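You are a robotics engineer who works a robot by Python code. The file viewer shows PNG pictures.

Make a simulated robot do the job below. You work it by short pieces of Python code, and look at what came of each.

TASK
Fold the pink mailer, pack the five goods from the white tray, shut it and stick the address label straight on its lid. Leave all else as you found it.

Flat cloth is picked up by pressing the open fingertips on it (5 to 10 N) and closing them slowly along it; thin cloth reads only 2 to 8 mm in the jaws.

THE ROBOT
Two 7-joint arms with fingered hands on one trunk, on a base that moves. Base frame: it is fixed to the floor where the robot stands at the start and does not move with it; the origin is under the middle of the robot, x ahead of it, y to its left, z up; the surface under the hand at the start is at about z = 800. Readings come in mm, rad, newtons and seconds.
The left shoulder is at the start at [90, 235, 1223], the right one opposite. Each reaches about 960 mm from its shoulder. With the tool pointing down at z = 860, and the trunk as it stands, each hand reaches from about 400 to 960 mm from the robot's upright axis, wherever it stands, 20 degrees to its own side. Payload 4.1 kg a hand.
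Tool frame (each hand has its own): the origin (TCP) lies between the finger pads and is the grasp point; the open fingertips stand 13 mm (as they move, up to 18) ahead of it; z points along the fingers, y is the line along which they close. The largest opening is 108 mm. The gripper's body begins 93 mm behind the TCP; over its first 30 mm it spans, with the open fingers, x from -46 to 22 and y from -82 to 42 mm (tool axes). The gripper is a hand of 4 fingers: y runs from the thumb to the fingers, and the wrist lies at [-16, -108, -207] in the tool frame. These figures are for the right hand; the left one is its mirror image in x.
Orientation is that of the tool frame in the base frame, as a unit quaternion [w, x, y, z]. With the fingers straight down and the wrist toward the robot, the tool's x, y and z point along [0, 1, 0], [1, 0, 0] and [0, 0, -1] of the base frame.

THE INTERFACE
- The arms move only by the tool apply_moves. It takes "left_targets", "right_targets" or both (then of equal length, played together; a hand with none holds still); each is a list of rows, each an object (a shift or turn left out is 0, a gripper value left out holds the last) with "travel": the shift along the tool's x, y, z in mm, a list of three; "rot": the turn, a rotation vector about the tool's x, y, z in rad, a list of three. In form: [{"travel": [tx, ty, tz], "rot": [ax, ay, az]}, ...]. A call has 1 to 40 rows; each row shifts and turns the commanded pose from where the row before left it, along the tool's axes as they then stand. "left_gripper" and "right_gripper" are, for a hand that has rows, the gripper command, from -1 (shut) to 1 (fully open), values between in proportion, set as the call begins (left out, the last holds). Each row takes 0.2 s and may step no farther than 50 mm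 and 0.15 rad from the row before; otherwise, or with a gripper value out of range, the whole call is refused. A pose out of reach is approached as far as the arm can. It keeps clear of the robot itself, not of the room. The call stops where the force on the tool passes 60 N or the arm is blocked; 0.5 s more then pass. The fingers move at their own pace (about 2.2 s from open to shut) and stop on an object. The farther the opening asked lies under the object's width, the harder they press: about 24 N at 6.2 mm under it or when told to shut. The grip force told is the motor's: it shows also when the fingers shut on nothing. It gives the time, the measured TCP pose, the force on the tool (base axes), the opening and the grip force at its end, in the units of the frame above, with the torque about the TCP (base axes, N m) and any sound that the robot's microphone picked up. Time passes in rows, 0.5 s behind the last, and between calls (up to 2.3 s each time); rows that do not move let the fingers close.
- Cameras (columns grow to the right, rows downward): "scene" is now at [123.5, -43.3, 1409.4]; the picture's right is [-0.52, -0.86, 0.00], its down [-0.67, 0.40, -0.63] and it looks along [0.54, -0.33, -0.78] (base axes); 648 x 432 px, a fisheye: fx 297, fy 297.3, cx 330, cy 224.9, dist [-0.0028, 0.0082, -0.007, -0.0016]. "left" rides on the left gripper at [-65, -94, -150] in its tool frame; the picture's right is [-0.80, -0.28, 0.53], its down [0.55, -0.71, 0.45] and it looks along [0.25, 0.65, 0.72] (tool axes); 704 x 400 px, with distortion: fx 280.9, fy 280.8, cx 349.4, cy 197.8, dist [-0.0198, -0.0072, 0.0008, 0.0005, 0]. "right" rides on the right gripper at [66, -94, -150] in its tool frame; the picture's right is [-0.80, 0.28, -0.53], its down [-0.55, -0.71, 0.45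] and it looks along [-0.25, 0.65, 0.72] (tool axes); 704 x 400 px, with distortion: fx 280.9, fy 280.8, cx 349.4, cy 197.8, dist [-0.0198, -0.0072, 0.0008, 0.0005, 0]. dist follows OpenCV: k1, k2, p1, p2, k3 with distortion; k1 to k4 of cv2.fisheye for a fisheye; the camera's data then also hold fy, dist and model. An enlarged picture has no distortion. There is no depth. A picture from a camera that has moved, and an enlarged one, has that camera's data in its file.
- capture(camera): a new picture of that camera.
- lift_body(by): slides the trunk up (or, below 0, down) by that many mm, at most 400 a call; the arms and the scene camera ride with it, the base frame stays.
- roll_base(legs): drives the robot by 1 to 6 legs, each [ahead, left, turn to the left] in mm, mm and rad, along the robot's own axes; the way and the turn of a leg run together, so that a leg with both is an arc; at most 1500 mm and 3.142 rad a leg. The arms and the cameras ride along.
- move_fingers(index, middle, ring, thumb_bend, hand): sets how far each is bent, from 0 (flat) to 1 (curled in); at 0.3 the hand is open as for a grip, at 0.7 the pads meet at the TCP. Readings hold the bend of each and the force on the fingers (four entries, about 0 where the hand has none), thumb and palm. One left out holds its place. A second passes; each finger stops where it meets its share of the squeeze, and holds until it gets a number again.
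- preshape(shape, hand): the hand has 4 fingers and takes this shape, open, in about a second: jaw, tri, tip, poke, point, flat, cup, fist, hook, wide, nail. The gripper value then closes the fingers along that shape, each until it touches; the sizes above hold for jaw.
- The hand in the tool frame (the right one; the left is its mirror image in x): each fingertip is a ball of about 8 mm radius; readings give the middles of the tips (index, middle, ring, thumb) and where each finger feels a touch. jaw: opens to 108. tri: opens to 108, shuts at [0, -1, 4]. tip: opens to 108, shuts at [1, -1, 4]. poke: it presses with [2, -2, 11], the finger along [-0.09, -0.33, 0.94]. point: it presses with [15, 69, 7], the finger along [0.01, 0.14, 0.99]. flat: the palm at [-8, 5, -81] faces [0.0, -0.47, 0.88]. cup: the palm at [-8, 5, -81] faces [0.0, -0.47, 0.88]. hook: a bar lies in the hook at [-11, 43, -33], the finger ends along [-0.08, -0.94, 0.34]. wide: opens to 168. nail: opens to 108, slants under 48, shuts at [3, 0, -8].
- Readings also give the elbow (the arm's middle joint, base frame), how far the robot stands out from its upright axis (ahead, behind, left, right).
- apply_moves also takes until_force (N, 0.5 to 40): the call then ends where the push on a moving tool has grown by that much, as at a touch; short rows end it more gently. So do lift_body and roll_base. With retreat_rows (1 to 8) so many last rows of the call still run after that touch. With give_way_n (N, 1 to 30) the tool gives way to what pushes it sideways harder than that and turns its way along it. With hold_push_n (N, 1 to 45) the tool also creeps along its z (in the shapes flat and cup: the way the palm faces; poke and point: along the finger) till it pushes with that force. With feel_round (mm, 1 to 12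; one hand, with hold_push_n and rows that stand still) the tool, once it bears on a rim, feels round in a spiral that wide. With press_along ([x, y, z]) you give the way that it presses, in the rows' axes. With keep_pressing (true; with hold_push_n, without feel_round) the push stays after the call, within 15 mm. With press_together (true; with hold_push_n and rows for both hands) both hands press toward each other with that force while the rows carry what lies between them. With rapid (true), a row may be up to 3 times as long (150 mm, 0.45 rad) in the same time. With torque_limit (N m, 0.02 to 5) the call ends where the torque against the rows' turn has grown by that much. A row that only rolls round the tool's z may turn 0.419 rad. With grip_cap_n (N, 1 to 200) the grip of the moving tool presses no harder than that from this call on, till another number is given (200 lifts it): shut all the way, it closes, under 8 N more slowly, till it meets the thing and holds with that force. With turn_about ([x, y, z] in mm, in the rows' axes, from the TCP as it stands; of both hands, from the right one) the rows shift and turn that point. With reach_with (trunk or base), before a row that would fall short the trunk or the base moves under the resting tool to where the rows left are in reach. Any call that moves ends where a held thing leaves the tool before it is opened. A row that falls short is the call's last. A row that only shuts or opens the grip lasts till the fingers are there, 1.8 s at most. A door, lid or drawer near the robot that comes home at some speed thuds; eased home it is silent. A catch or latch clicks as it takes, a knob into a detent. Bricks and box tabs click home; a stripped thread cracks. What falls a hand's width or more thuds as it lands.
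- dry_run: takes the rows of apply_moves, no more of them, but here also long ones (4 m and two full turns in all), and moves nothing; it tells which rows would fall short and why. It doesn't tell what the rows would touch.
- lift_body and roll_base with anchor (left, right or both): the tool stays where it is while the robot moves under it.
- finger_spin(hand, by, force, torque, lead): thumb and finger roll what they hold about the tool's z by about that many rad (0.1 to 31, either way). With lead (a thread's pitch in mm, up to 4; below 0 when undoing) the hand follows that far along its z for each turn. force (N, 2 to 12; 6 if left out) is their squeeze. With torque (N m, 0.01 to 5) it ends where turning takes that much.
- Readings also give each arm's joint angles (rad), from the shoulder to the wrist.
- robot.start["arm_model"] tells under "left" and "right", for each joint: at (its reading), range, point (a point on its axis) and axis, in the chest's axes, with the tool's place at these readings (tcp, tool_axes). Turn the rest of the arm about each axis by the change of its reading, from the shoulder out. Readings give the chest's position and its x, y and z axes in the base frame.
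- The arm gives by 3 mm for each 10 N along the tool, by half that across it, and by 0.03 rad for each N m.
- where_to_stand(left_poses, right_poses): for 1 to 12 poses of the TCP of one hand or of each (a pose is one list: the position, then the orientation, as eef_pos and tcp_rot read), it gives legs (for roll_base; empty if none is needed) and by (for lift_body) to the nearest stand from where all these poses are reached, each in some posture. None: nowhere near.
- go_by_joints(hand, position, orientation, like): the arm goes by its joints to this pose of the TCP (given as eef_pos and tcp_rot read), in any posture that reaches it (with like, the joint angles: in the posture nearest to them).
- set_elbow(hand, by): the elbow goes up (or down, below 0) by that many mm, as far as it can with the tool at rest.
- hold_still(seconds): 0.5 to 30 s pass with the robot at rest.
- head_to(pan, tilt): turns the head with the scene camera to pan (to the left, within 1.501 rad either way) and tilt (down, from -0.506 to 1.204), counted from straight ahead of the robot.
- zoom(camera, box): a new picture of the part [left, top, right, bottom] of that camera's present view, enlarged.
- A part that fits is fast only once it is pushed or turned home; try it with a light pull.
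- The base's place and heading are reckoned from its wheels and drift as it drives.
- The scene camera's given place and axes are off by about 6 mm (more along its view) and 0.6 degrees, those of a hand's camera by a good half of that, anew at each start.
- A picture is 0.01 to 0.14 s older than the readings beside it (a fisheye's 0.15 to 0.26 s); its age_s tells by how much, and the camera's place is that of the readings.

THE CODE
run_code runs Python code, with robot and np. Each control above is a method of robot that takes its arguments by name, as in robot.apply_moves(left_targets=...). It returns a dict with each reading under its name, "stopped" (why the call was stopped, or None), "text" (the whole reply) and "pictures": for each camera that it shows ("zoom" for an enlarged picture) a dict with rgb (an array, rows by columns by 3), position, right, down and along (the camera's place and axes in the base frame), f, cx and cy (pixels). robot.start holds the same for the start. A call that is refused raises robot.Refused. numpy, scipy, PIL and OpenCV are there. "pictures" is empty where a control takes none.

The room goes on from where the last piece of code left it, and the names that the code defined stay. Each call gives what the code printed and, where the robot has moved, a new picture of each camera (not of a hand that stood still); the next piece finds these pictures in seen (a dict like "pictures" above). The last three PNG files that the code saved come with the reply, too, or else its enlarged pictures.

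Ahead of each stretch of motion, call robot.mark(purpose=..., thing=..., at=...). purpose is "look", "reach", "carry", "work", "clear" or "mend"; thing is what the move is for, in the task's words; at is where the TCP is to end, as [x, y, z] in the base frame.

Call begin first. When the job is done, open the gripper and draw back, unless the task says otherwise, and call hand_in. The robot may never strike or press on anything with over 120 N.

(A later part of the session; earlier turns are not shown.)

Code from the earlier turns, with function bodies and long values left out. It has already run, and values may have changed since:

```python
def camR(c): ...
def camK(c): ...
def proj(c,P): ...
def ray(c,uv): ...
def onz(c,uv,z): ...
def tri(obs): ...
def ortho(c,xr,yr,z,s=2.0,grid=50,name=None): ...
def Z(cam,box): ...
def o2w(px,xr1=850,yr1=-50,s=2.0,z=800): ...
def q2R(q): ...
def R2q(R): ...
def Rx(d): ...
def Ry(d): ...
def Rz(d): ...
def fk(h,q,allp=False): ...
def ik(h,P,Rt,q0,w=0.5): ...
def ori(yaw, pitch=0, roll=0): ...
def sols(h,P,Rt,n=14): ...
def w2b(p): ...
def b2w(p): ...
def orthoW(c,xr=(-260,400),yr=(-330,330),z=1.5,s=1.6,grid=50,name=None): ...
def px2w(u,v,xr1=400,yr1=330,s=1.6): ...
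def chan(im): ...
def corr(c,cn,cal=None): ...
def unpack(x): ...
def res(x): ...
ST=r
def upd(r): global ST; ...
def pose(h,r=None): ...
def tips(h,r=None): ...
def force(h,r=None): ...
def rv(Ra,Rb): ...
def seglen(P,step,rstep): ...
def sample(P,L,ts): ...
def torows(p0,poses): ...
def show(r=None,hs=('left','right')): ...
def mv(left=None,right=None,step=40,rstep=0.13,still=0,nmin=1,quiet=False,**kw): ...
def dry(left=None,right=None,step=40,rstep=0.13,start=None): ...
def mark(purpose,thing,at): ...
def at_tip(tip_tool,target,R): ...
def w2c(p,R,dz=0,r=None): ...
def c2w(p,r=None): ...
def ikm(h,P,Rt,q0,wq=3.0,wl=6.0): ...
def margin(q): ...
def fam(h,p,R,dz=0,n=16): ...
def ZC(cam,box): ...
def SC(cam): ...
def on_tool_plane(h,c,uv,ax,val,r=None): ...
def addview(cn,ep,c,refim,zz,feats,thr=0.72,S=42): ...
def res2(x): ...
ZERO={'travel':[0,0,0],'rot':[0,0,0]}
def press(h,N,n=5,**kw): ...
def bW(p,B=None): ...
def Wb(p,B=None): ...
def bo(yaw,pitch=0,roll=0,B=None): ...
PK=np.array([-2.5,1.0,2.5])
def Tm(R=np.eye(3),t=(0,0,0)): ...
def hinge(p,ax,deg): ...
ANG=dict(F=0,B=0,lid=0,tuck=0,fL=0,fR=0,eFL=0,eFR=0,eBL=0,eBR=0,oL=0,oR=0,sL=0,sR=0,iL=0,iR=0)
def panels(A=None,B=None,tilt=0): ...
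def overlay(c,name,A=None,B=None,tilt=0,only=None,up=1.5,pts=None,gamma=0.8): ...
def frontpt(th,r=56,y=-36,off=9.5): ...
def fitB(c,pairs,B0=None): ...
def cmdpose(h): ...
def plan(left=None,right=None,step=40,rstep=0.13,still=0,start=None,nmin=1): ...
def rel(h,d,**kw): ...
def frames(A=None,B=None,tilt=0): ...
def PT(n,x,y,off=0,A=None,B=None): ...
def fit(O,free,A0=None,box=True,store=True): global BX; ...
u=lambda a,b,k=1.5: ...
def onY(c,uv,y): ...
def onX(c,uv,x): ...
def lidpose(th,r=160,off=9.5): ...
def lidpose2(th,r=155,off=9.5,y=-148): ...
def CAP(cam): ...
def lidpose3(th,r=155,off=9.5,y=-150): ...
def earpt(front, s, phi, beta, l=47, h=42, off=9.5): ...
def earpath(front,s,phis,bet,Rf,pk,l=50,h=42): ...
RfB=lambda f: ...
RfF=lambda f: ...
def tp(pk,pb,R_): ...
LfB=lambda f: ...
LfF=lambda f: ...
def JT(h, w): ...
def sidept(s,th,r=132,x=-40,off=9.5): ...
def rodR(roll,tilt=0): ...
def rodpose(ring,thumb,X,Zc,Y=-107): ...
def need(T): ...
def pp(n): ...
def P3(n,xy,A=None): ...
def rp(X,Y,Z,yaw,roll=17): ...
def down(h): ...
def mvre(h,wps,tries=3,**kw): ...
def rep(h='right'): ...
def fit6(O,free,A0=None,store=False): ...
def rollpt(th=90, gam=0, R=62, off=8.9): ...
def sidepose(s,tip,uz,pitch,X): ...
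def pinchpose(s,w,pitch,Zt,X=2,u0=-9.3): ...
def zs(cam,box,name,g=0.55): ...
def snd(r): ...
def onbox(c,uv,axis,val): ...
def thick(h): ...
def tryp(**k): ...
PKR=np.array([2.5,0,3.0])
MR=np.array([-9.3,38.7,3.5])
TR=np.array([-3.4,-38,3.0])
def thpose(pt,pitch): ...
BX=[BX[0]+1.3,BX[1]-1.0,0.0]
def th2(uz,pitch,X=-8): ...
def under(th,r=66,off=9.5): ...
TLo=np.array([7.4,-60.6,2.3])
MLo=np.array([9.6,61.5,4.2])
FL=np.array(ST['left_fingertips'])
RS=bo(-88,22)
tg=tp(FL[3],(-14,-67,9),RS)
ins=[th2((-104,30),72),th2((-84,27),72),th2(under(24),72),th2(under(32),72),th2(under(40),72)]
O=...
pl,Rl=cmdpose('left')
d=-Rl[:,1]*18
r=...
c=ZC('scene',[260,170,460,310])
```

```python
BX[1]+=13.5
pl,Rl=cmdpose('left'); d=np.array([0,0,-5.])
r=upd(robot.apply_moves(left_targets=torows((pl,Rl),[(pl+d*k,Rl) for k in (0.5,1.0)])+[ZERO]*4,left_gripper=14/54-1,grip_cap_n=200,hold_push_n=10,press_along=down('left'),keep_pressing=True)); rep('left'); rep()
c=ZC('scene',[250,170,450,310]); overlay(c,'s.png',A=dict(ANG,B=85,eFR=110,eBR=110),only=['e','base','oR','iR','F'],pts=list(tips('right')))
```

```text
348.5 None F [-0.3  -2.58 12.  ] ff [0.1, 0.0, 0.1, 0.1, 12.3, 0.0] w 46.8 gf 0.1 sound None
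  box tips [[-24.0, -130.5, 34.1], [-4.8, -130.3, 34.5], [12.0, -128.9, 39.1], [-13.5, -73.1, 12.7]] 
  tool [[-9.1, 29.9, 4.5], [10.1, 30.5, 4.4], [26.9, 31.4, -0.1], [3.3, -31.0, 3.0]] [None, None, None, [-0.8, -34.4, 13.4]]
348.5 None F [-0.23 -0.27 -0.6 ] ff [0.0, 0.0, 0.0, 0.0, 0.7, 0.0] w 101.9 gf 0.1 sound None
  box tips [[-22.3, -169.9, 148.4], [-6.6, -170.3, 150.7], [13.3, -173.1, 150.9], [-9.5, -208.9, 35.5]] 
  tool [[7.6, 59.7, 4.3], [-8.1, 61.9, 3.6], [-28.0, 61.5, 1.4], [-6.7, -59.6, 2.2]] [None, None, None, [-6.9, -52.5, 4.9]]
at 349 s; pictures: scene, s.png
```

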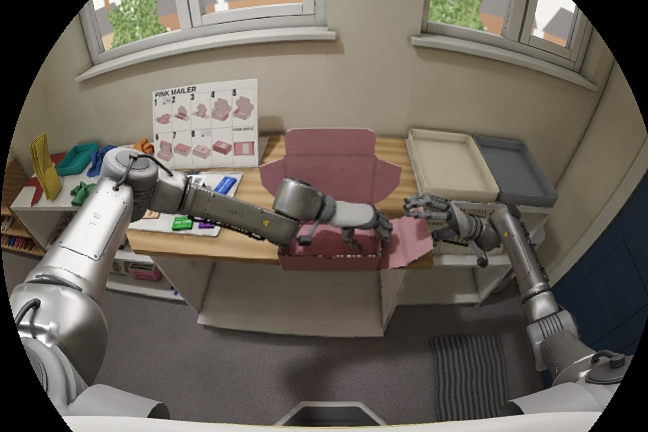

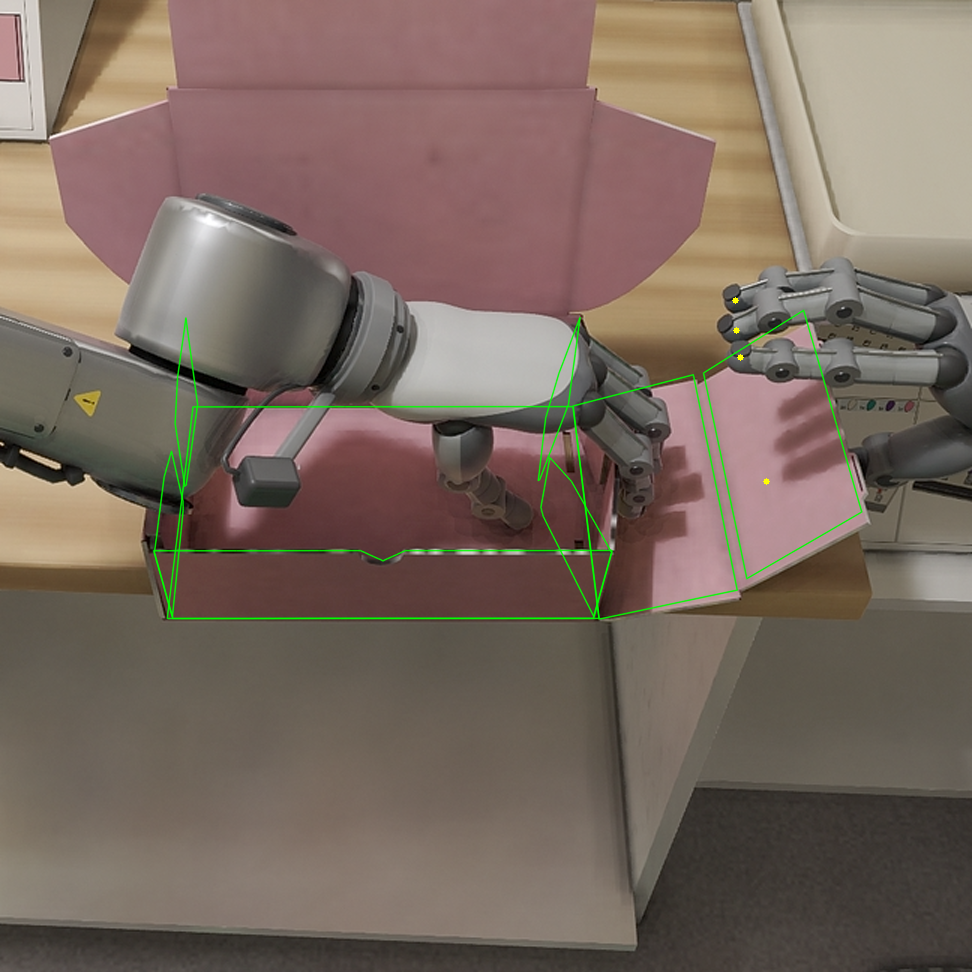

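```python
pl,Rl=cmdpose('left'); print(pl-pose('left')[0]); d=np.array([0,0,-6.5])
r=upd(robot.apply_moves(left_targets=torows((pl,Rl),[(pl+d*k,Rl) for k in (0.45,0.8,1.0)])+[ZERO]*2,left_gripper=10/54-1)); rep('left'); rep()
print([l for l in r['text'].split('\n') if 'left' in l][:12])
c=ZC('scene',[250,170,450,310]); overlay(c,'s.png',A=dict(ANG,B=85,eFR=110,eBR=110),only=['e','base','oR','iR','F'],pts=list(tips('right')))
```

```text
[ 0.09 -0.32 -4.47]
351.8 None F [-3.04  2.98 20.4 ] ff [0.2, 0.1, 0.1, 0.0, 20.8, 0.0] w 46.2 gf 0.1 sound None
  box tips [[-23.3, -129.8, 34.5], [-4.1, -129.7, 34.8], [12.7, -128.3, 39.4], [-14.0, -73.6, 15.4]] 
  tool [[-9.1, 29.9, 4.5], [10.1, 30.5, 4.4], [26.9, 31.4, -0.1], [2.0, -29.1, 1.7]] [None, None, None, [-1.7, -31.9, 11.6]]
351.8 None F [-0.07 -0.85 -0.7 ] ff [0.0, 0.0, 0.0, 0.0, 0.9, 0.0] w 101.9 gf 0.0 sound None
  box tips [[-22.9, -168.4, 149.4], [-7.2, -168.9, 151.6], [12.7, -171.7, 151.9], [-10.0, -207.8, 36.5]] 
  tool [[7.6, 59.7, 4.3], [-8.1, 61.9, 3.6], [-28.0, 61.5, 1.4], [-6.7, -59.6, 2.2]] [None, None, None, [-6.7, -52.4, 5.0]]
['left_eef_pos: [263.8, -463.1, 827.7]', 'left_tcp_rot: [0.186, 0.975, -0.121, -0.023]', 'left_contact_force: [-2.1, 3.7, 20.4]', 'left_mean force: [-1.86, 2.67, 21.41]', 'left_torque: [0.62, -0.05, 0.07]', 'left_gripper_width: 46.2', 'left_gripper_force: 0.1', 'left_shape: jaw', 'left_bend: [0.53, 0.53, 0.53, 0.53]', 'left_finger forces: [0.2, 0.1, 0.1, 0.0, 20.8, 0.0]', 'left_fingertips: [[-9.1, 29.9, 4.5], [10.1, 30.5, 4.4], [26.9, 31.4, -0.1], [2.0, -29.1, 1.7]]', 'left_touch: [-, -, -, [-1.7, -31.9, 11.6]]']
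at 352 s; pictures: scene, s.png
```

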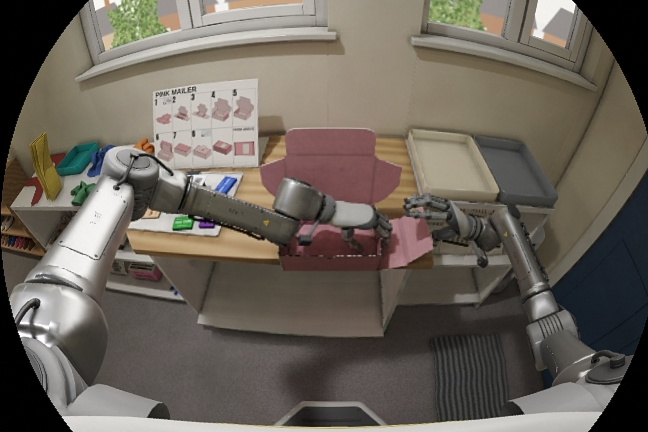

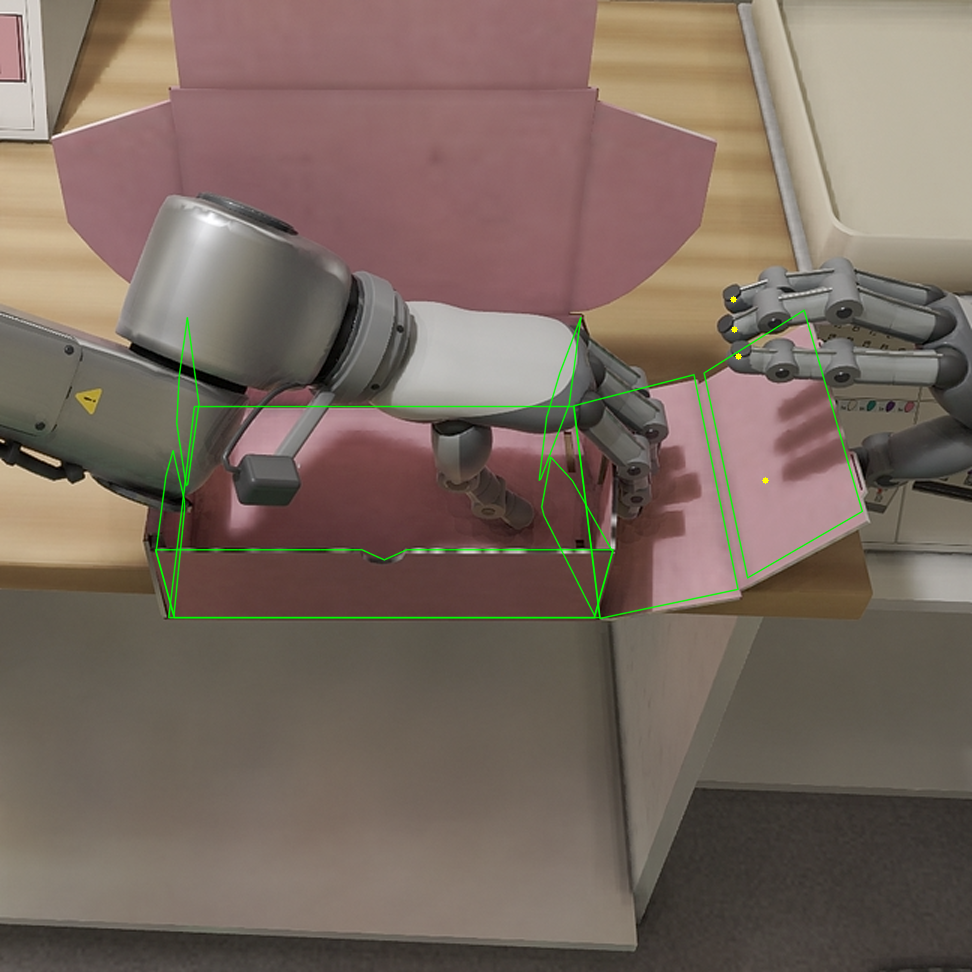

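```python
r=upd(robot.move_fingers(index=0.78,middle=0.78,ring=0.78,hand='left')); rep('left')
c=ZC('scene',[250,170,450,310]); overlay(c,'s.png',A=dict(ANG,B=85,eFR=110,eBR=110),only=['e','base','oR','iR','F'],pts=list(tips('left')))
```

```text
355.3 None F [-3.34 -1.79 22.1 ] ff [5.3, 0.1, 0.4, 0.1, 28.8, 0.0] w 12.5 gf 17.3 sound None
  box tips [[-22.5, -93.3, 33.3], [-4.6, -90.3, 36.7], [10.1, -86.1, 40.4], [-15.3, -74.7, 13.8]] 
  tool [[-6.4, -5.9, -8.4], [11.6, -6.9, -12.4], [26.4, -9.0, -17.2], [1.4, -30.2, 3.0]] [[-8.6, -10.9, -9.1], None, [31.2, -15.3, -18.9], [0.3, -32.4, 11.0]]
at 355 s; pictures: scene, left, s.png
```

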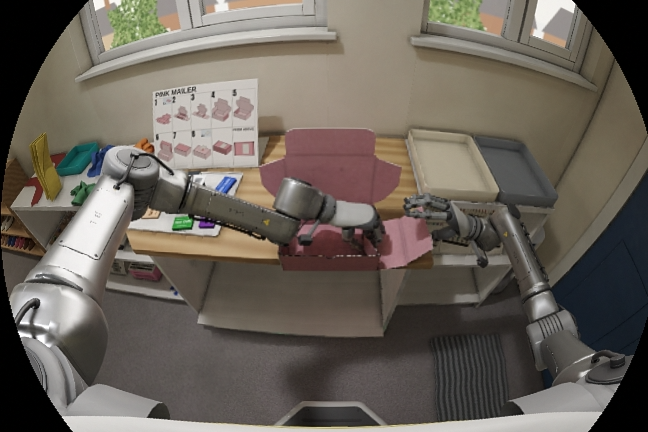

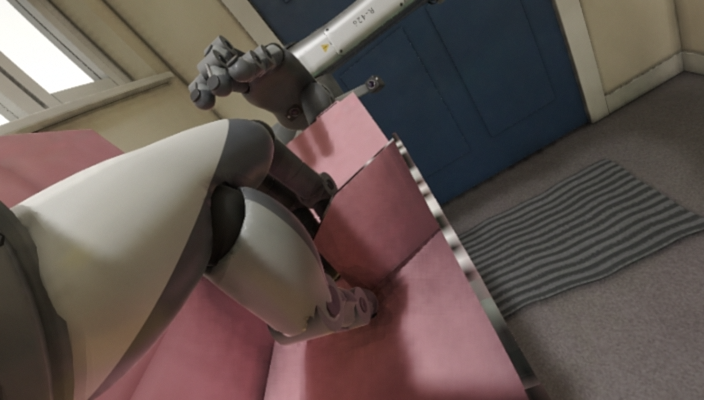

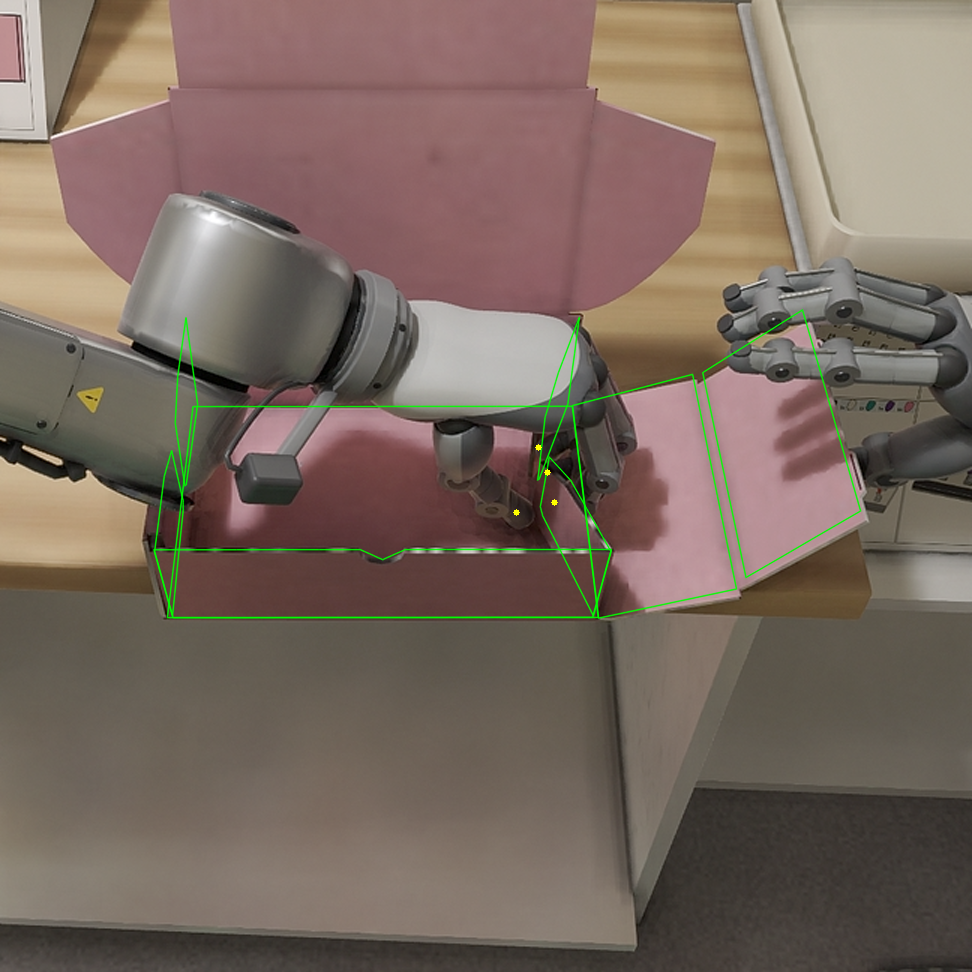

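```python
print(BX, ANG)
rep('left');rep('right')
c=ZC('scene',[200,130,460,330])
overlay(c,'ov.png')
```

```text
[-168.74003390054548, 0.40822248467603117, 0.015576285061282507] {'F': 84.9721783994694, 'B': 86, 'lid': -2.164998587070555, 'tuck': 0, 'fL': 0, 'fR': -0.22231319883170775, 'eFL': 90, 'eFR': 55, 'eBL': 90, 'eBR': 80, 'oL': 90, 'oR': 22.444845166348074, 'sL': 90, 'sR': 27.80207475959951, 'iL': 90, 'iR': 0}
355.3 None F [-3.34 -1.79 22.1 ] ff [5.3, 0.1, 0.4, 0.1, 28.8, 0.0] w 12.5 gf 17.3 sound None
  box tips [[-22.5, -93.3, 33.3], [-4.6, -90.3, 36.7], [10.1, -86.1, 40.4], [-15.3, -74.7, 13.8]] 
  tool [[-6.4, -5.9, -8.4], [11.6, -6.9, -12.4], [26.4, -9.0, -17.2], [1.4, -30.2, 3.0]] [[-8.6, -10.9, -9.1], None, [31.2, -15.3, -18.9], [0.3, -32.4, 11.0]]
355.3 None F [ 0.32 -0.74 -0.8 ] ff [0.0, 0.1, 0.0, 0.0, 0.7, 0.1] w 101.9 gf 0.0 sound None
  box tips [[-22.2, -169.5, 150.3], [-6.5, -170.0, 152.6], [13.3, -172.8, 152.8], [-9.2, -208.8, 37.4]] 
  tool [[7.6, 59.7, 4.3], [-8.1, 61.9, 3.6], [-28.0, 61.5, 1.4], [-6.7, -59.6, 2.2]] [None, None, None, [-6.8, -51.6, 5.6]]
at 357 s; pictures: ov.png
```

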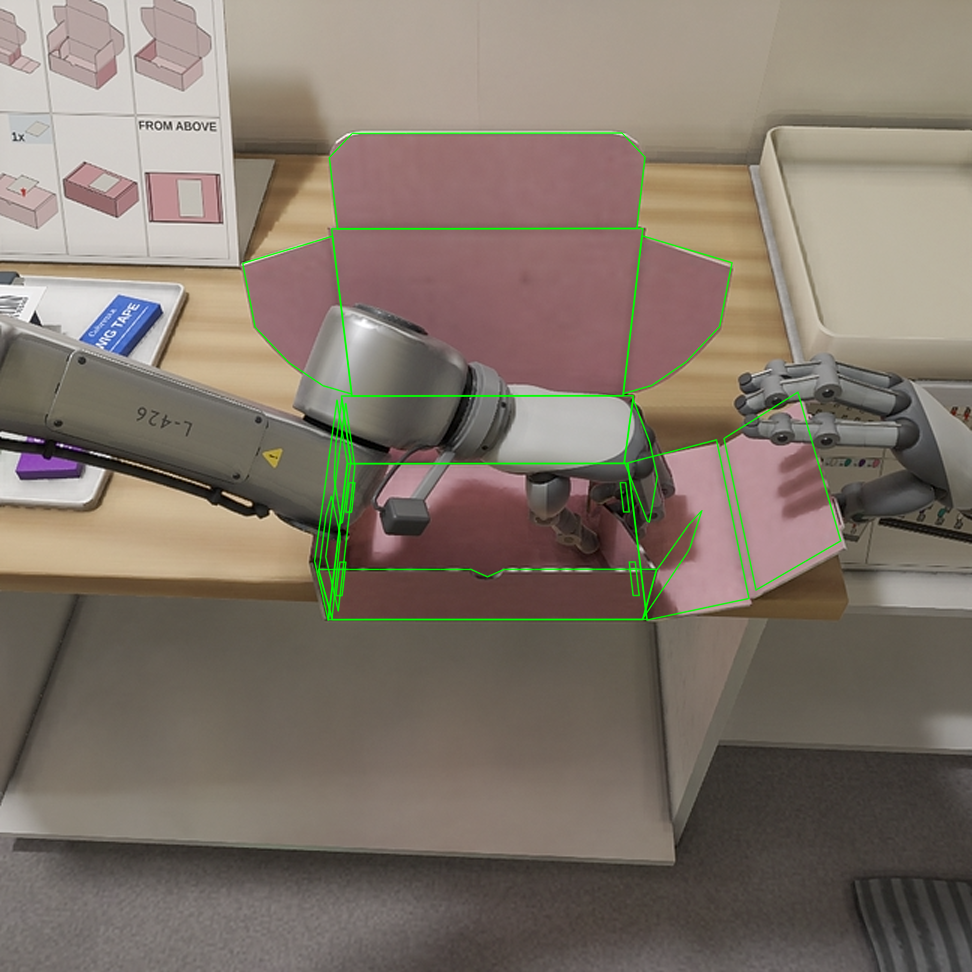

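```python
wps=[th2((-84,27),72)]+[th2(under(t),72) for t in (25,32,40,48,56,62)]
mark('work','right side wall of the pink mailer',wps[-1][0])
if tryp(right=wps):
    r=mv(right=wps,step=9,until_force=8,quiet=True); snd(r)
rep('right');rep('left')
c=ZC('scene',[280,170,480,310])
```

```text
every row is in reach
361.1 None F [ 0.08 -0.29 -1.2 ] ff [0.0, 0.0, 0.0, 0.1, 1.8, 0.0] w 103.1 gf 0.1 sound None
  box tips [[-20.7, -115.7, 169.7], [-5.0, -116.3, 172.0], [14.8, -119.3, 172.2], [-7.6, -154.9, 56.6]] 
  tool [[7.6, 59.7, 4.3], [-8.1, 61.9, 3.6], [-28.0, 61.5, 1.4], [-7.3, -59.8, 2.3]] [None, None, None, [-7.5, -54.6, 6.6]]
361.1 None F [-1.92 -4.19 23.1 ] ff [7.3, 0.0, 0.4, 0.0, 30.8, 0.1] w 12.3 gf 19.6 sound None
  box tips [[-21.7, -92.3, 33.8], [-4.8, -89.2, 35.7], [11.9, -83.8, 39.0], [-14.3, -73.9, 13.2]] 
  tool [[-5.6, -7.1, -9.3], [11.4, -8.7, -12.0], [28.3, -12.0, -16.9], [2.5, -31.5, 3.2]] [[-6.6, -12.3, -9.8], None, [31.3, -18.3, -18.7], [-0.1, -33.0, 10.9]]
at 361 s; pictures: scene, right, 522_zoom.png
```

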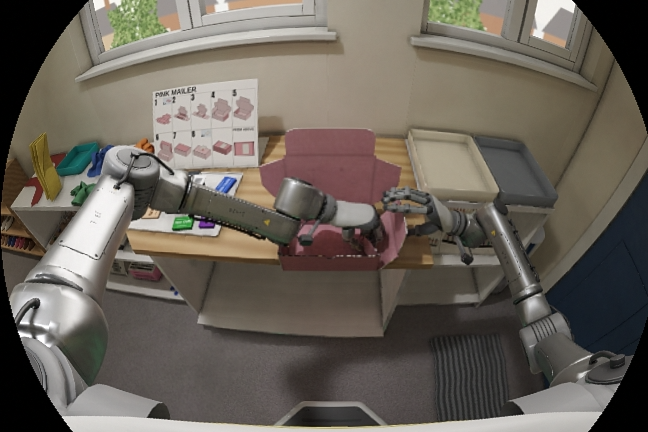

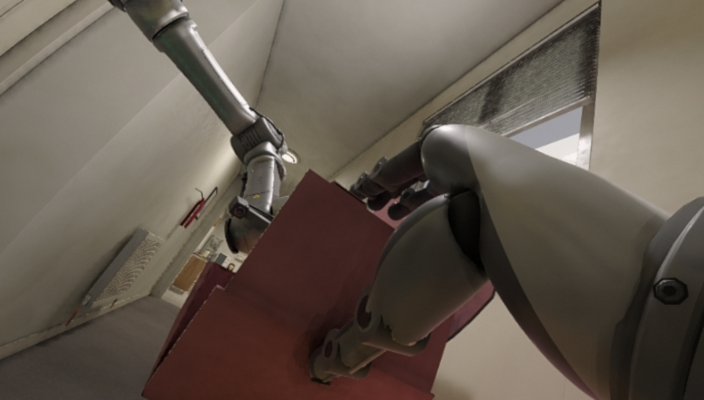

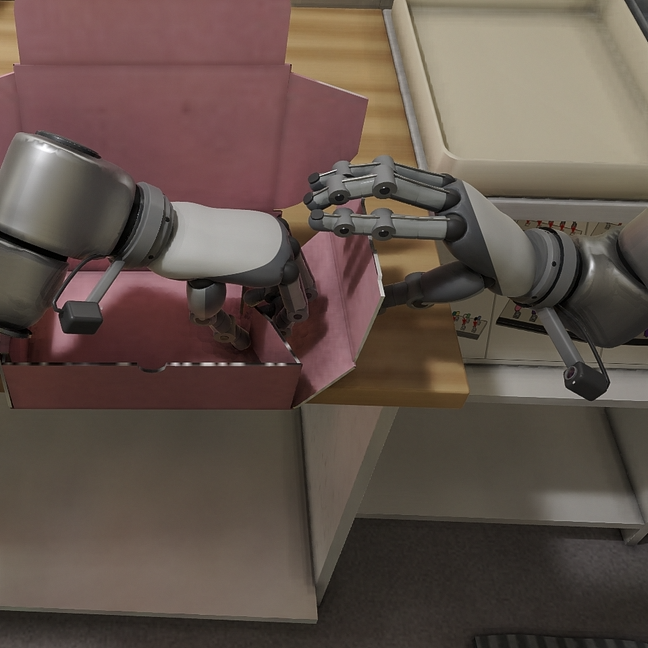

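```python
wps=[th2(under(t),73) for t in (68,74,80)]
r=mv(right=wps,step=8,until_force=6,quiet=True); snd(r)
rep('right');rep('left')
c=ZC('scene',[280,170,480,310])
```

```text
362.4 None F [ 0.6  -5.34 -0.2 ] ff [0.0, 0.1, 0.0, 0.0, 5.7, 0.0] w 103.4 gf 0.0 sound None
  box tips [[-23.2, -98.7, 178.5], [-7.5, -99.2, 180.8], [12.3, -102.0, 181.2], [-8.6, -138.7, 62.9]] 
  tool [[7.6, 59.7, 4.3], [-8.1, 61.9, 3.6], [-28.0, 61.5, 1.4], [-7.8, -62.5, 1.0]] [None, None, None, [-6.8, -58.9, 5.6]]
362.4 None F [-1.84 -0.84 22.2 ] ff [5.8, 3.7, 0.2, 0.0, 26.3, 0.1] w 12.7 gf 17.7 sound None
  box tips [[-22.2, -92.2, 33.2], [-5.5, -89.5, 36.9], [11.1, -88.0, 39.7], [-14.2, -73.6, 13.2]] 
  tool [[-6.1, -7.0, -8.5], [10.7, -7.6, -12.7], [27.3, -7.4, -15.6], [2.5, -31.5, 3.2]] [[-8.0, -11.2, -9.5], [10.8, 42.8, -27.0], [31.1, -11.1, -17.9], [0.7, -33.0, 11.6]]
at 363 s; pictures: scene, right, 525_zoom.png
```

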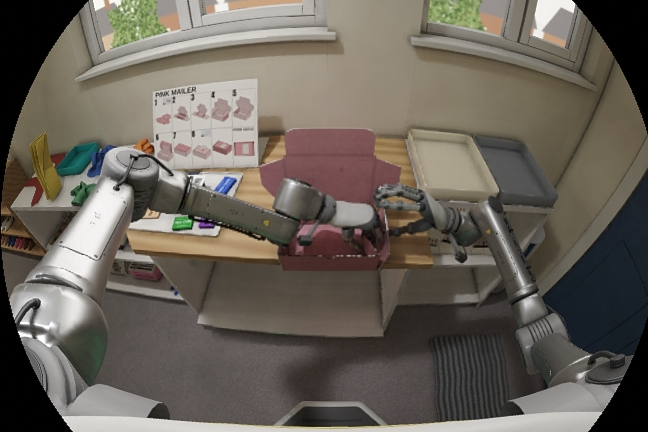

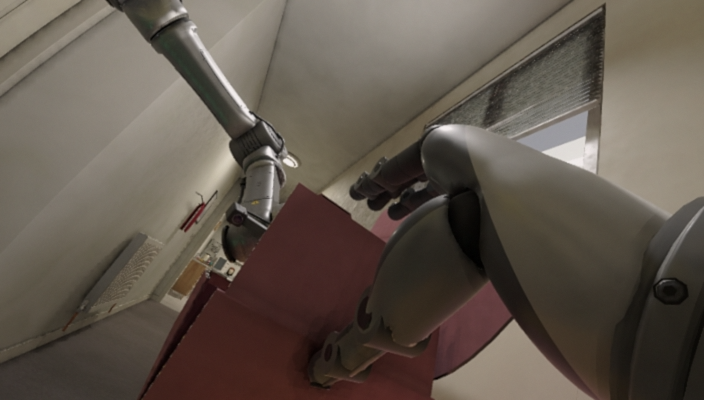

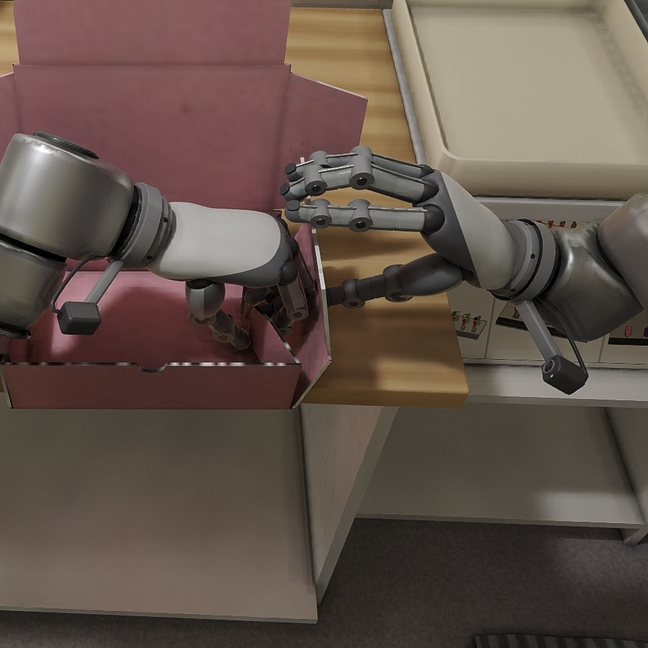

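```python
wps=[th2(under(t),72) for t in (66,52,42,36)]+[th2((-80,36),70),th2((-150,42),68)]
mark('clear','right side wall of the pink mailer',wps[-1][0])
if tryp(right=wps):
    r=mv(right=wps,step=18,quiet=True); snd(r)
    r=upd(robot.move_fingers(index=0.48,middle=0.48,ring=0.48,hand='left'))
rep('right');rep('left')
c=ZC('scene',[280,170,480,310])
A=dict(ANG); A.update(oR=39,sR=28,eFR=90,eBR=90); overlay(c,'ov.png',A=A)
```

```text
every row is in reach
366.1 None F [-0.08  1.02  0.6 ] ff [0.1, 0.1, 0.1, 0.1, 0.0, 0.1] w 105.6 gf 0.1 sound None
  box tips [[-20.3, -217.5, 153.6], [-4.6, -218.0, 156.0], [15.2, -221.0, 156.5], [-6.9, -264.8, 42.8]] 
  tool [[7.6, 59.7, 4.3], [-8.1, 61.9, 3.6], [-28.0, 61.5, 1.4], [-7.4, -60.5, 1.7]] None
366.1 None F [-1.83  6.03 17.8 ] ff [0.0, 0.0, 0.0, 0.1, 17.4, 0.1] w 45.7 gf 9.2 sound None
  box tips [[-18.1, -131.6, 33.7], [-4.2, -130.8, 32.1], [13.5, -127.0, 35.6], [-12.9, -75.1, 13.2]] 
  tool [[-4.6, 33.1, 2.8], [9.3, 32.2, 4.2], [27.1, 30.5, -0.1], [2.6, -26.8, 1.1]] [None, None, None, [-2.6, -30.3, 10.5]]
at 366 s; pictures: scene, right, left, ov.png
```

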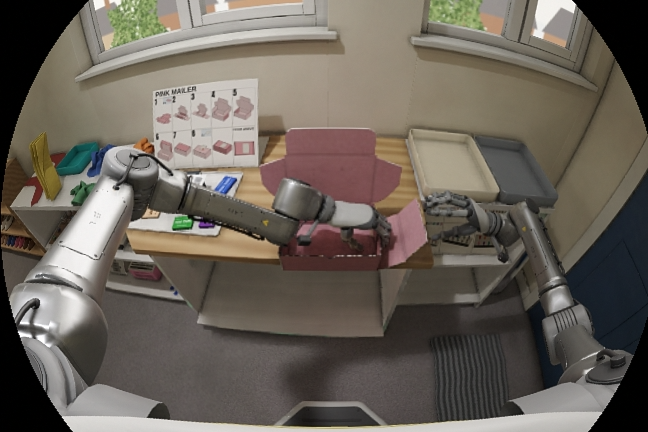

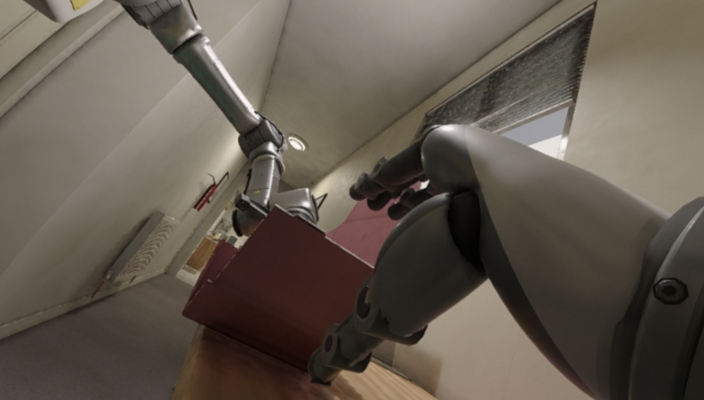

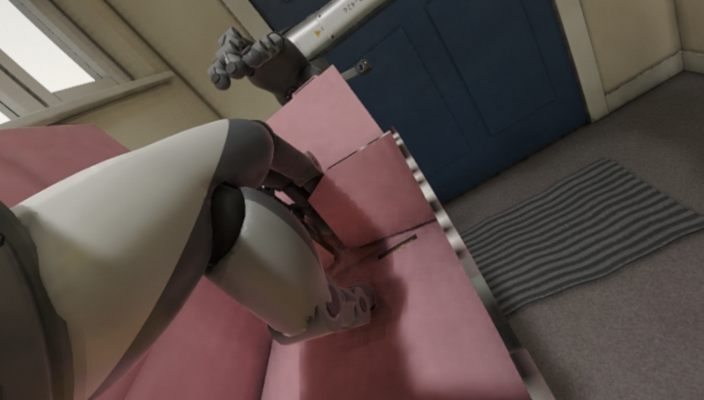

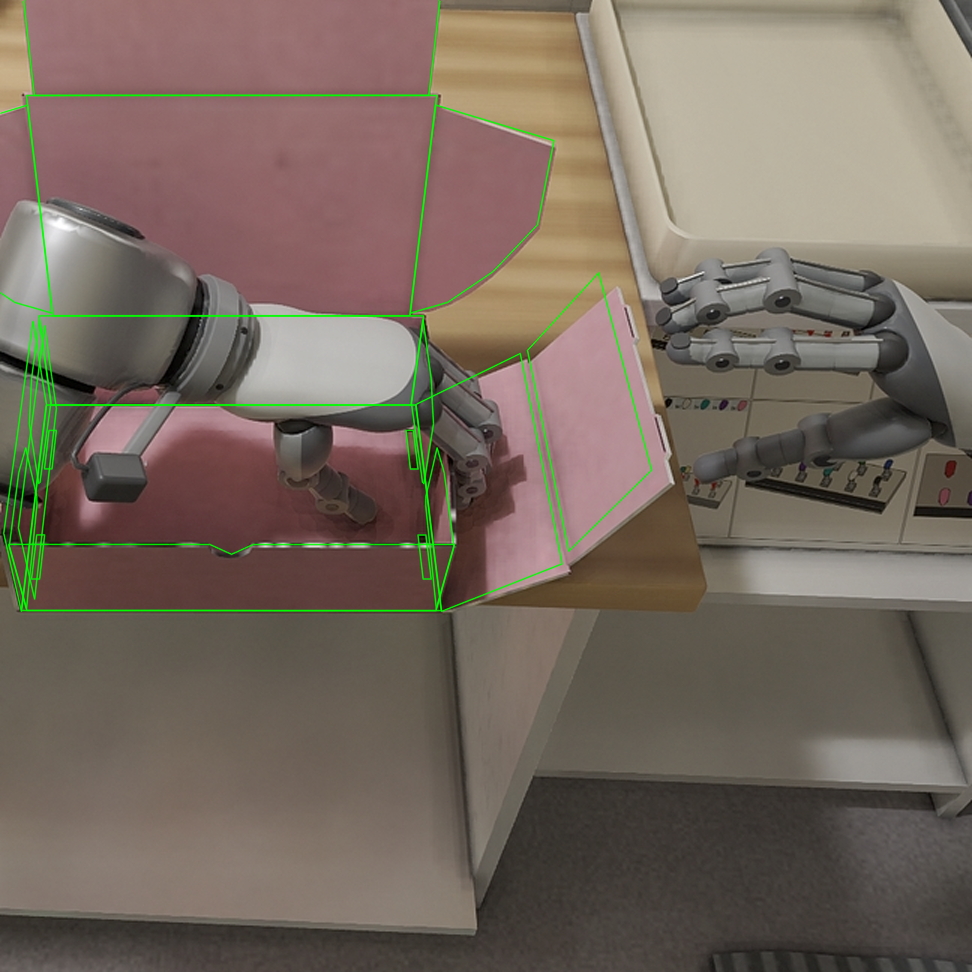

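```python
O=[(c,'oR',(-75,-188.5),u(569,572)),(c,'oR',(75,-188.5),u(527,362)),(c,'iR',(-69,-266),u(673,484)),(c,'iR',(69,-266),u(618,288)),
   (c,'base',(-74.5,-115),u(441,609)),(c,'base',(-74.5,115),u(22,609)),(c,'lid',(291.5,-104),u(438,96)),(c,'lid',(291.5,104),u(25,96))]
fit(O,['oR','sR','lid'],dict(oR=35,sR=28))
ANG.update(eFR=88,eBR=88)
print(P3('iR',(69,-266)),P3('fR',(212,-168)),P3('fR',(180,-148)),P3('fR',(158,-125)),P3('fR',(150,-104)))
print(cmdpose('left')[0],Wb(cmdpose('left')[0]))
print(TLo,MLo,MR,TR,PK,PKR)
```

```text
{'oR': 31.0, 'sR': 29.3, 'lid': -1.7} box [-168.4    0.2   -0. ] res [0.5 0.1 0.3 0.1 0.1 0.4 0.5 0.6]
[  69.   -216.59  106.07] [  86.44 -168.    137.96] [  83.21 -148.    106.12] [  80.94 -125.     84.24] [  80.07 -104.     76.29]
[-182.9  -102.01   16.7 ] [ -14.49 -102.24   16.7 ]
[  7.4 -60.6   2.3] [ 9.6 61.5  4.2] [-9.3 38.7  3.5] [ -3.4 -38.    3. ] [-2.5  1.   2.5] [2.5 0.  3. ]
at 366 s; pictures: none, as the robot has not moved
```

```python
pl,Rl=cmdpose('left'); Rs=bo(-88,-3)
L=[(pl+[0,-3,45],Rl),(pl+[0,0,88],Rl),tp(MLo,(8,-30,112),bo(-88,6)),tp(MLo,(10,30,96),Rs),tp(MLo,(10,32,60),Rs),tp(MLo,(10,32,15),Rs)]
Rw=[sidepose(-1,MR,(-126,135),60,6),sidepose(-1,MR,(-123,105),52,10),sidepose(-1,MR,rollpt(31,29.3,63,16),48,10)]
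mark('reach','base of the pink mailer, to hold it down',L[-1][0])
if tryp(left=L,right=Rw):
    r=mv(left=L,right=Rw,step=30,left_gripper=1,right_gripper=61/54-1,quiet=True); snd(r)
    rep('left')
    if not r['stopped']:
        mark('work','base of the pink mailer, held down',L[-1][0]-[0,0,6])
        press('left',14,press_along=down('left'))
rep('right');rep('left')
c=ZC('scene',[250,170,450,310]); overlay(c,'ov.png')
```

```text
every row is in reach
369.4 None F [ 0.49 -0.27 -0.3 ] ff [0.0, 0.0, 0.0, 0.0, 0.0, 0.1] w 103.5 gf 0.1 sound None
  box tips [[-9.4, 35.6, 14.6], [10.3, 34.8, 13.9], [27.5, 33.6, 18.5], [2.4, 155.7, 22.2]] 
  tool [[-9.1, 59.1, 4.1], [10.6, 60.5, 4.5], [27.7, 62.1, -0.3], [6.3, -60.8, 1.0]] None
t 370.9 stopped: None
  left p [-168.1    94.63   16.2 ] z [ 0.    0.01 -1.  ] y [ 0.03 -1.   -0.01] F [-0.92  3.58 15.3 ] w 103.5 gf 0.1 ff [0.0, 15.3, 0.0, 0.0, 0.0, 0.0]
     tips [[-175.4, 35.3, 11.3], [-157.0, 34.0, 10.9], [-138.5, 33.4, 15.8], [-163.7, 155.6, 16.0]] q [1.63, 0.766, -2.367, 1.682, 0.323, 0.288, 1.0] elb [-307.  375.  475.]
  * left_mean force [-0.3, 2.13, 10.47]
  * left_still pressing with 14
  * left_touch [None, [10.8, 63.4, 13.2], None, None]
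  * right_mean force [-0.05, 0.12, -0.15]
  * left joints allow a turn about the tool's z of [6.283, -2.967]
370.9 None F [ 0.6   0.07 -0.1 ] ff [0.1, 0.0, 0.0, 0.0, 0.0, 0.1] w 61.7 gf 0.0 sound None
  box tips [[-7.3, -222.5, 83.4], [10.3, -223.2, 83.7], [28.3, -225.5, 84.8], [1.3, -274.2, 27.5]] 
  tool [[7.7, 38.3, 3.6], [-9.9, 38.5, 3.3], [-28.0, 38.2, 1.2], [-3.0, -37.6, 2.7]] None
370.9 None F [-0.92  3.58 15.3 ] ff [0.0, 15.3, 0.0, 0.0, 0.0, 0.0] w 103.5 gf 0.1 sound None
  box tips [[-7.0, 35.1, 11.3], [11.4, 33.8, 10.9], [29.9, 33.2, 15.8], [4.7, 155.4, 16.0]] 
  tool [[-9.1, 59.1, 4.1], [9.2, 61.0, 4.6], [27.7, 62.1, -0.3], [6.3, -60.8, 1.0]] [None, [10.8, 63.4, 13.2], None, None]
at 371 s; pictures: scene, right, left, ov.png
```

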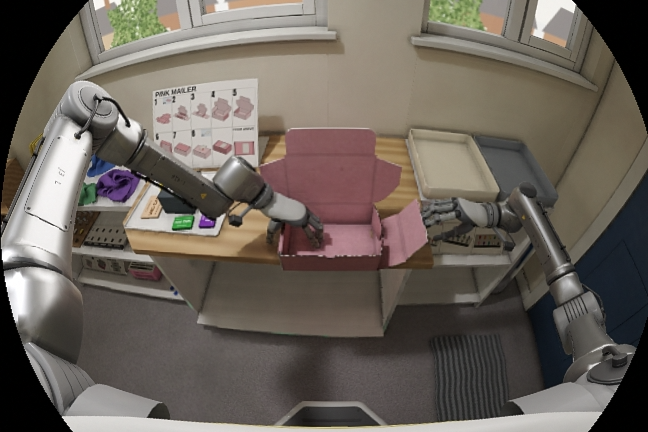

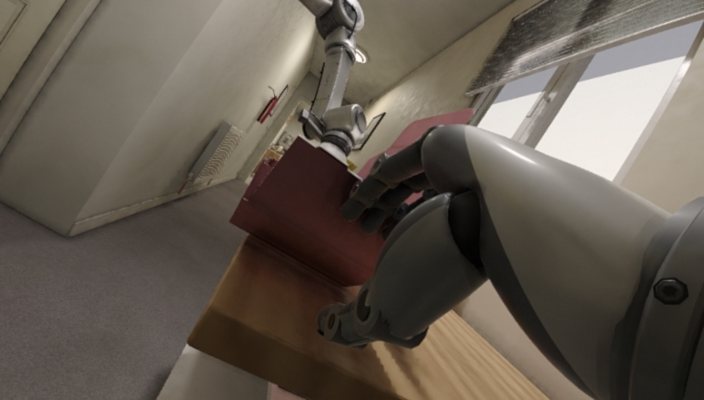

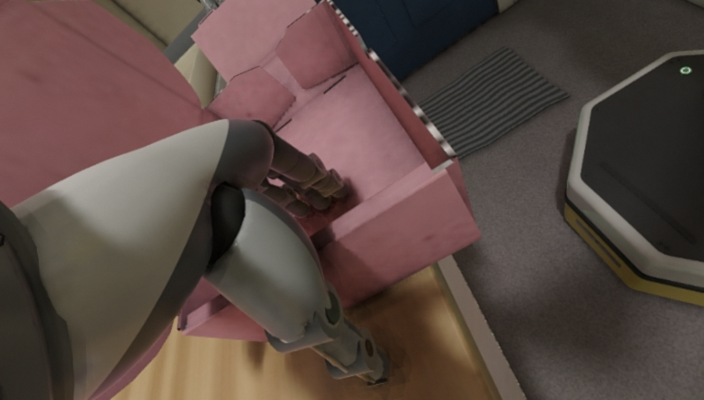

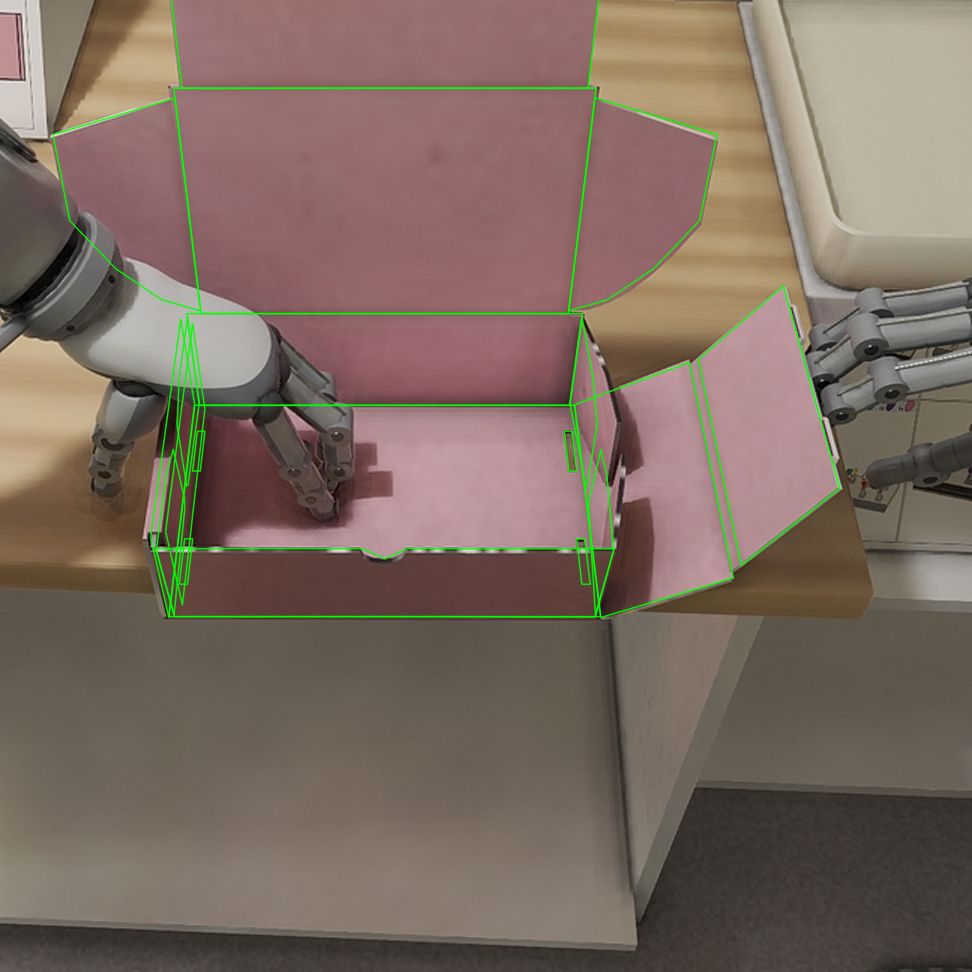

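```python
Rw=[sidepose(-1,MR,rollpt(t,g,R_),p,10) for t,g,R_,p in [(32,29,63,48),(40,29,63,44),(62,0,62,40),(76,0,60,40),(83,0,60,40)]]
mark('work','right side wall of the pink mailer',Rw[-1][0])
if tryp(right=Rw):
    r=mv(right=Rw,step=9,until_force=7,quiet=True); snd(r)
rep('right');rep('left')
c=ZC('scene',[250,170,450,310]); overlay(c,'ov.png',A=dict(oR=70,sR=29,eFR=88,eBR=88))
```

```text
every row is in reach
375.3 None F [ 0.8   0.12 -0.5 ] ff [0.6, 0.1, 0.1, 0.0, 0.0, 0.0] w 61.3 gf 0.1 sound None
  box tips [[-10.3, -141.3, 133.0], [8.6, -139.6, 133.8], [26.5, -143.1, 135.7], [-0.2, -199.3, 85.7]] 
  tool [[8.8, 37.0, 3.6], [-10.0, 39.2, 4.5], [-28.0, 38.2, 1.2], [-3.0, -37.6, 2.7]] [[12.9, 39.0, 12.4], None, None, None]
375.3 None F [-2.11  4.81 14.1 ] ff [0.0, 14.4, 0.1, 0.1, 0.1, 0.0] w 103.5 gf 0.0 sound None
  box tips [[-8.6, 36.1, 11.2], [11.2, 33.9, 10.8], [28.3, 34.2, 15.7], [3.1, 156.4, 16.1]] 
  tool [[-9.1, 59.1, 4.1], [10.6, 61.9, 4.5], [27.7, 62.1, -0.3], [6.3, -60.8, 1.0]] [None, [11.0, 63.5, 12.0], None, None]
at 375 s; pictures: scene, right, ov.png
```

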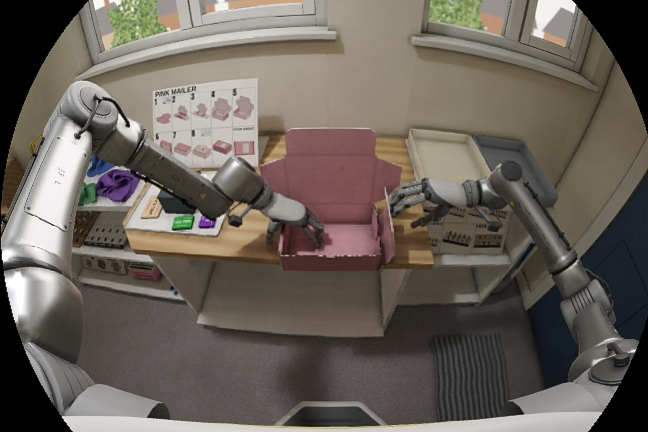

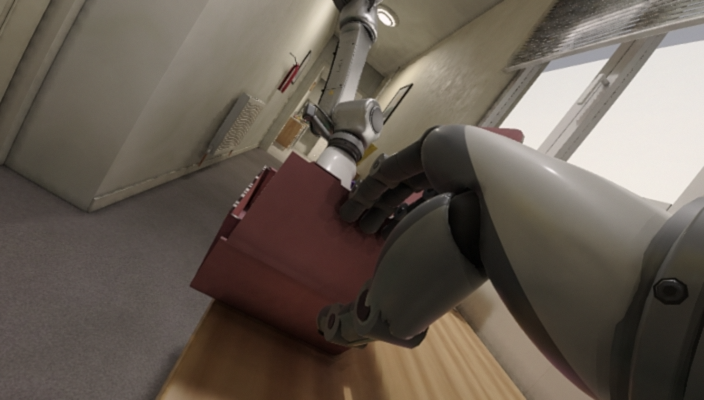

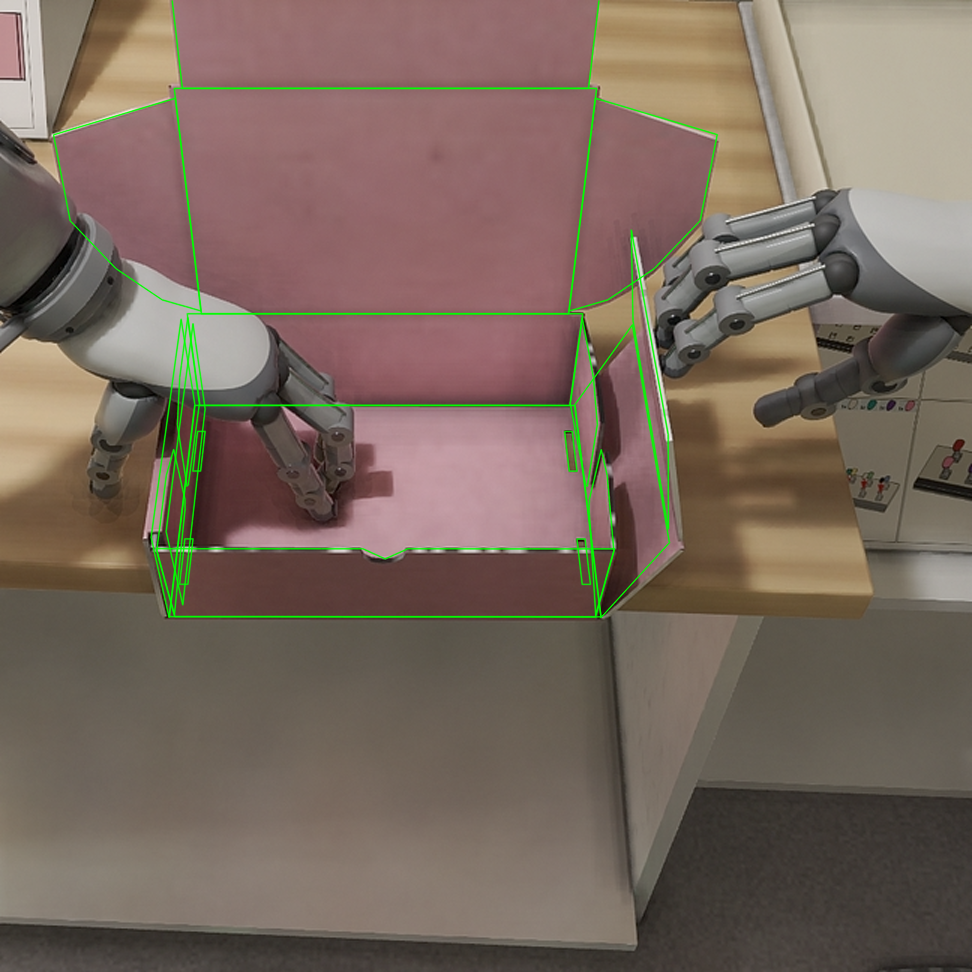

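```python
Rw=[sidepose(-1,MR,rollpt(t,g,R_),p,10) for t,g,R_,p in [(90,0,59,40),(91,12,59,40),(91,25,59,40),(91,40,58,39),(91,55,57,37),(91,72,56,35),(91,90,56,32),(91,104,57,30),(91,116,58,27)]]
mark('work','right inner wall of the pink mailer',Rw[-1][0])
if tryp(right=Rw):
    r=mv(right=Rw,step=9,until_force=10,quiet=True); snd(r)
rep('right');rep('left')
c=ZC('scene',[250,170,450,310]); overlay(c,'ov.png',A=dict(oR=90,sR=100,iR=16,eFR=90,eBR=90))
```

```text
every row is in reach
380.9 None F [-1.06 -0.3   2.5 ] ff [0.7, 1.8, 0.0, 0.0, 0.0, 0.0] w 61.6 gf 0.1 sound None
  box tips [[-7.3, -55.7, 54.4], [10.9, -57.0, 54.3], [28.8, -58.3, 57.2], [1.6, -124.5, 21.9]] 
  tool [[8.2, 38.2, 4.2], [-10.0, 37.5, 4.0], [-28.0, 38.2, 1.2], [-3.0, -37.6, 2.7]] [[9.1, 33.1, 8.5], [-10.0, 33.1, 7.5], None, None]
380.9 None F [-0.66  0.12 11.7 ] ff [0.0, 12.9, 0.0, 0.0, 0.2, 0.0] w 104.2 gf 0.0 sound None
  box tips [[-8.1, 35.3, 10.4], [10.6, 31.5, 10.9], [28.8, 33.4, 14.8], [3.6, 155.6, 14.9]] 
  tool [[-9.1, 59.1, 4.1], [9.5, 63.5, 3.5], [27.7, 62.1, -0.3], [6.3, -60.8, 1.0]] [None, [11.0, 64.3, 12.1], None, None]
at 381 s; pictures: scene, right, ov.png
```

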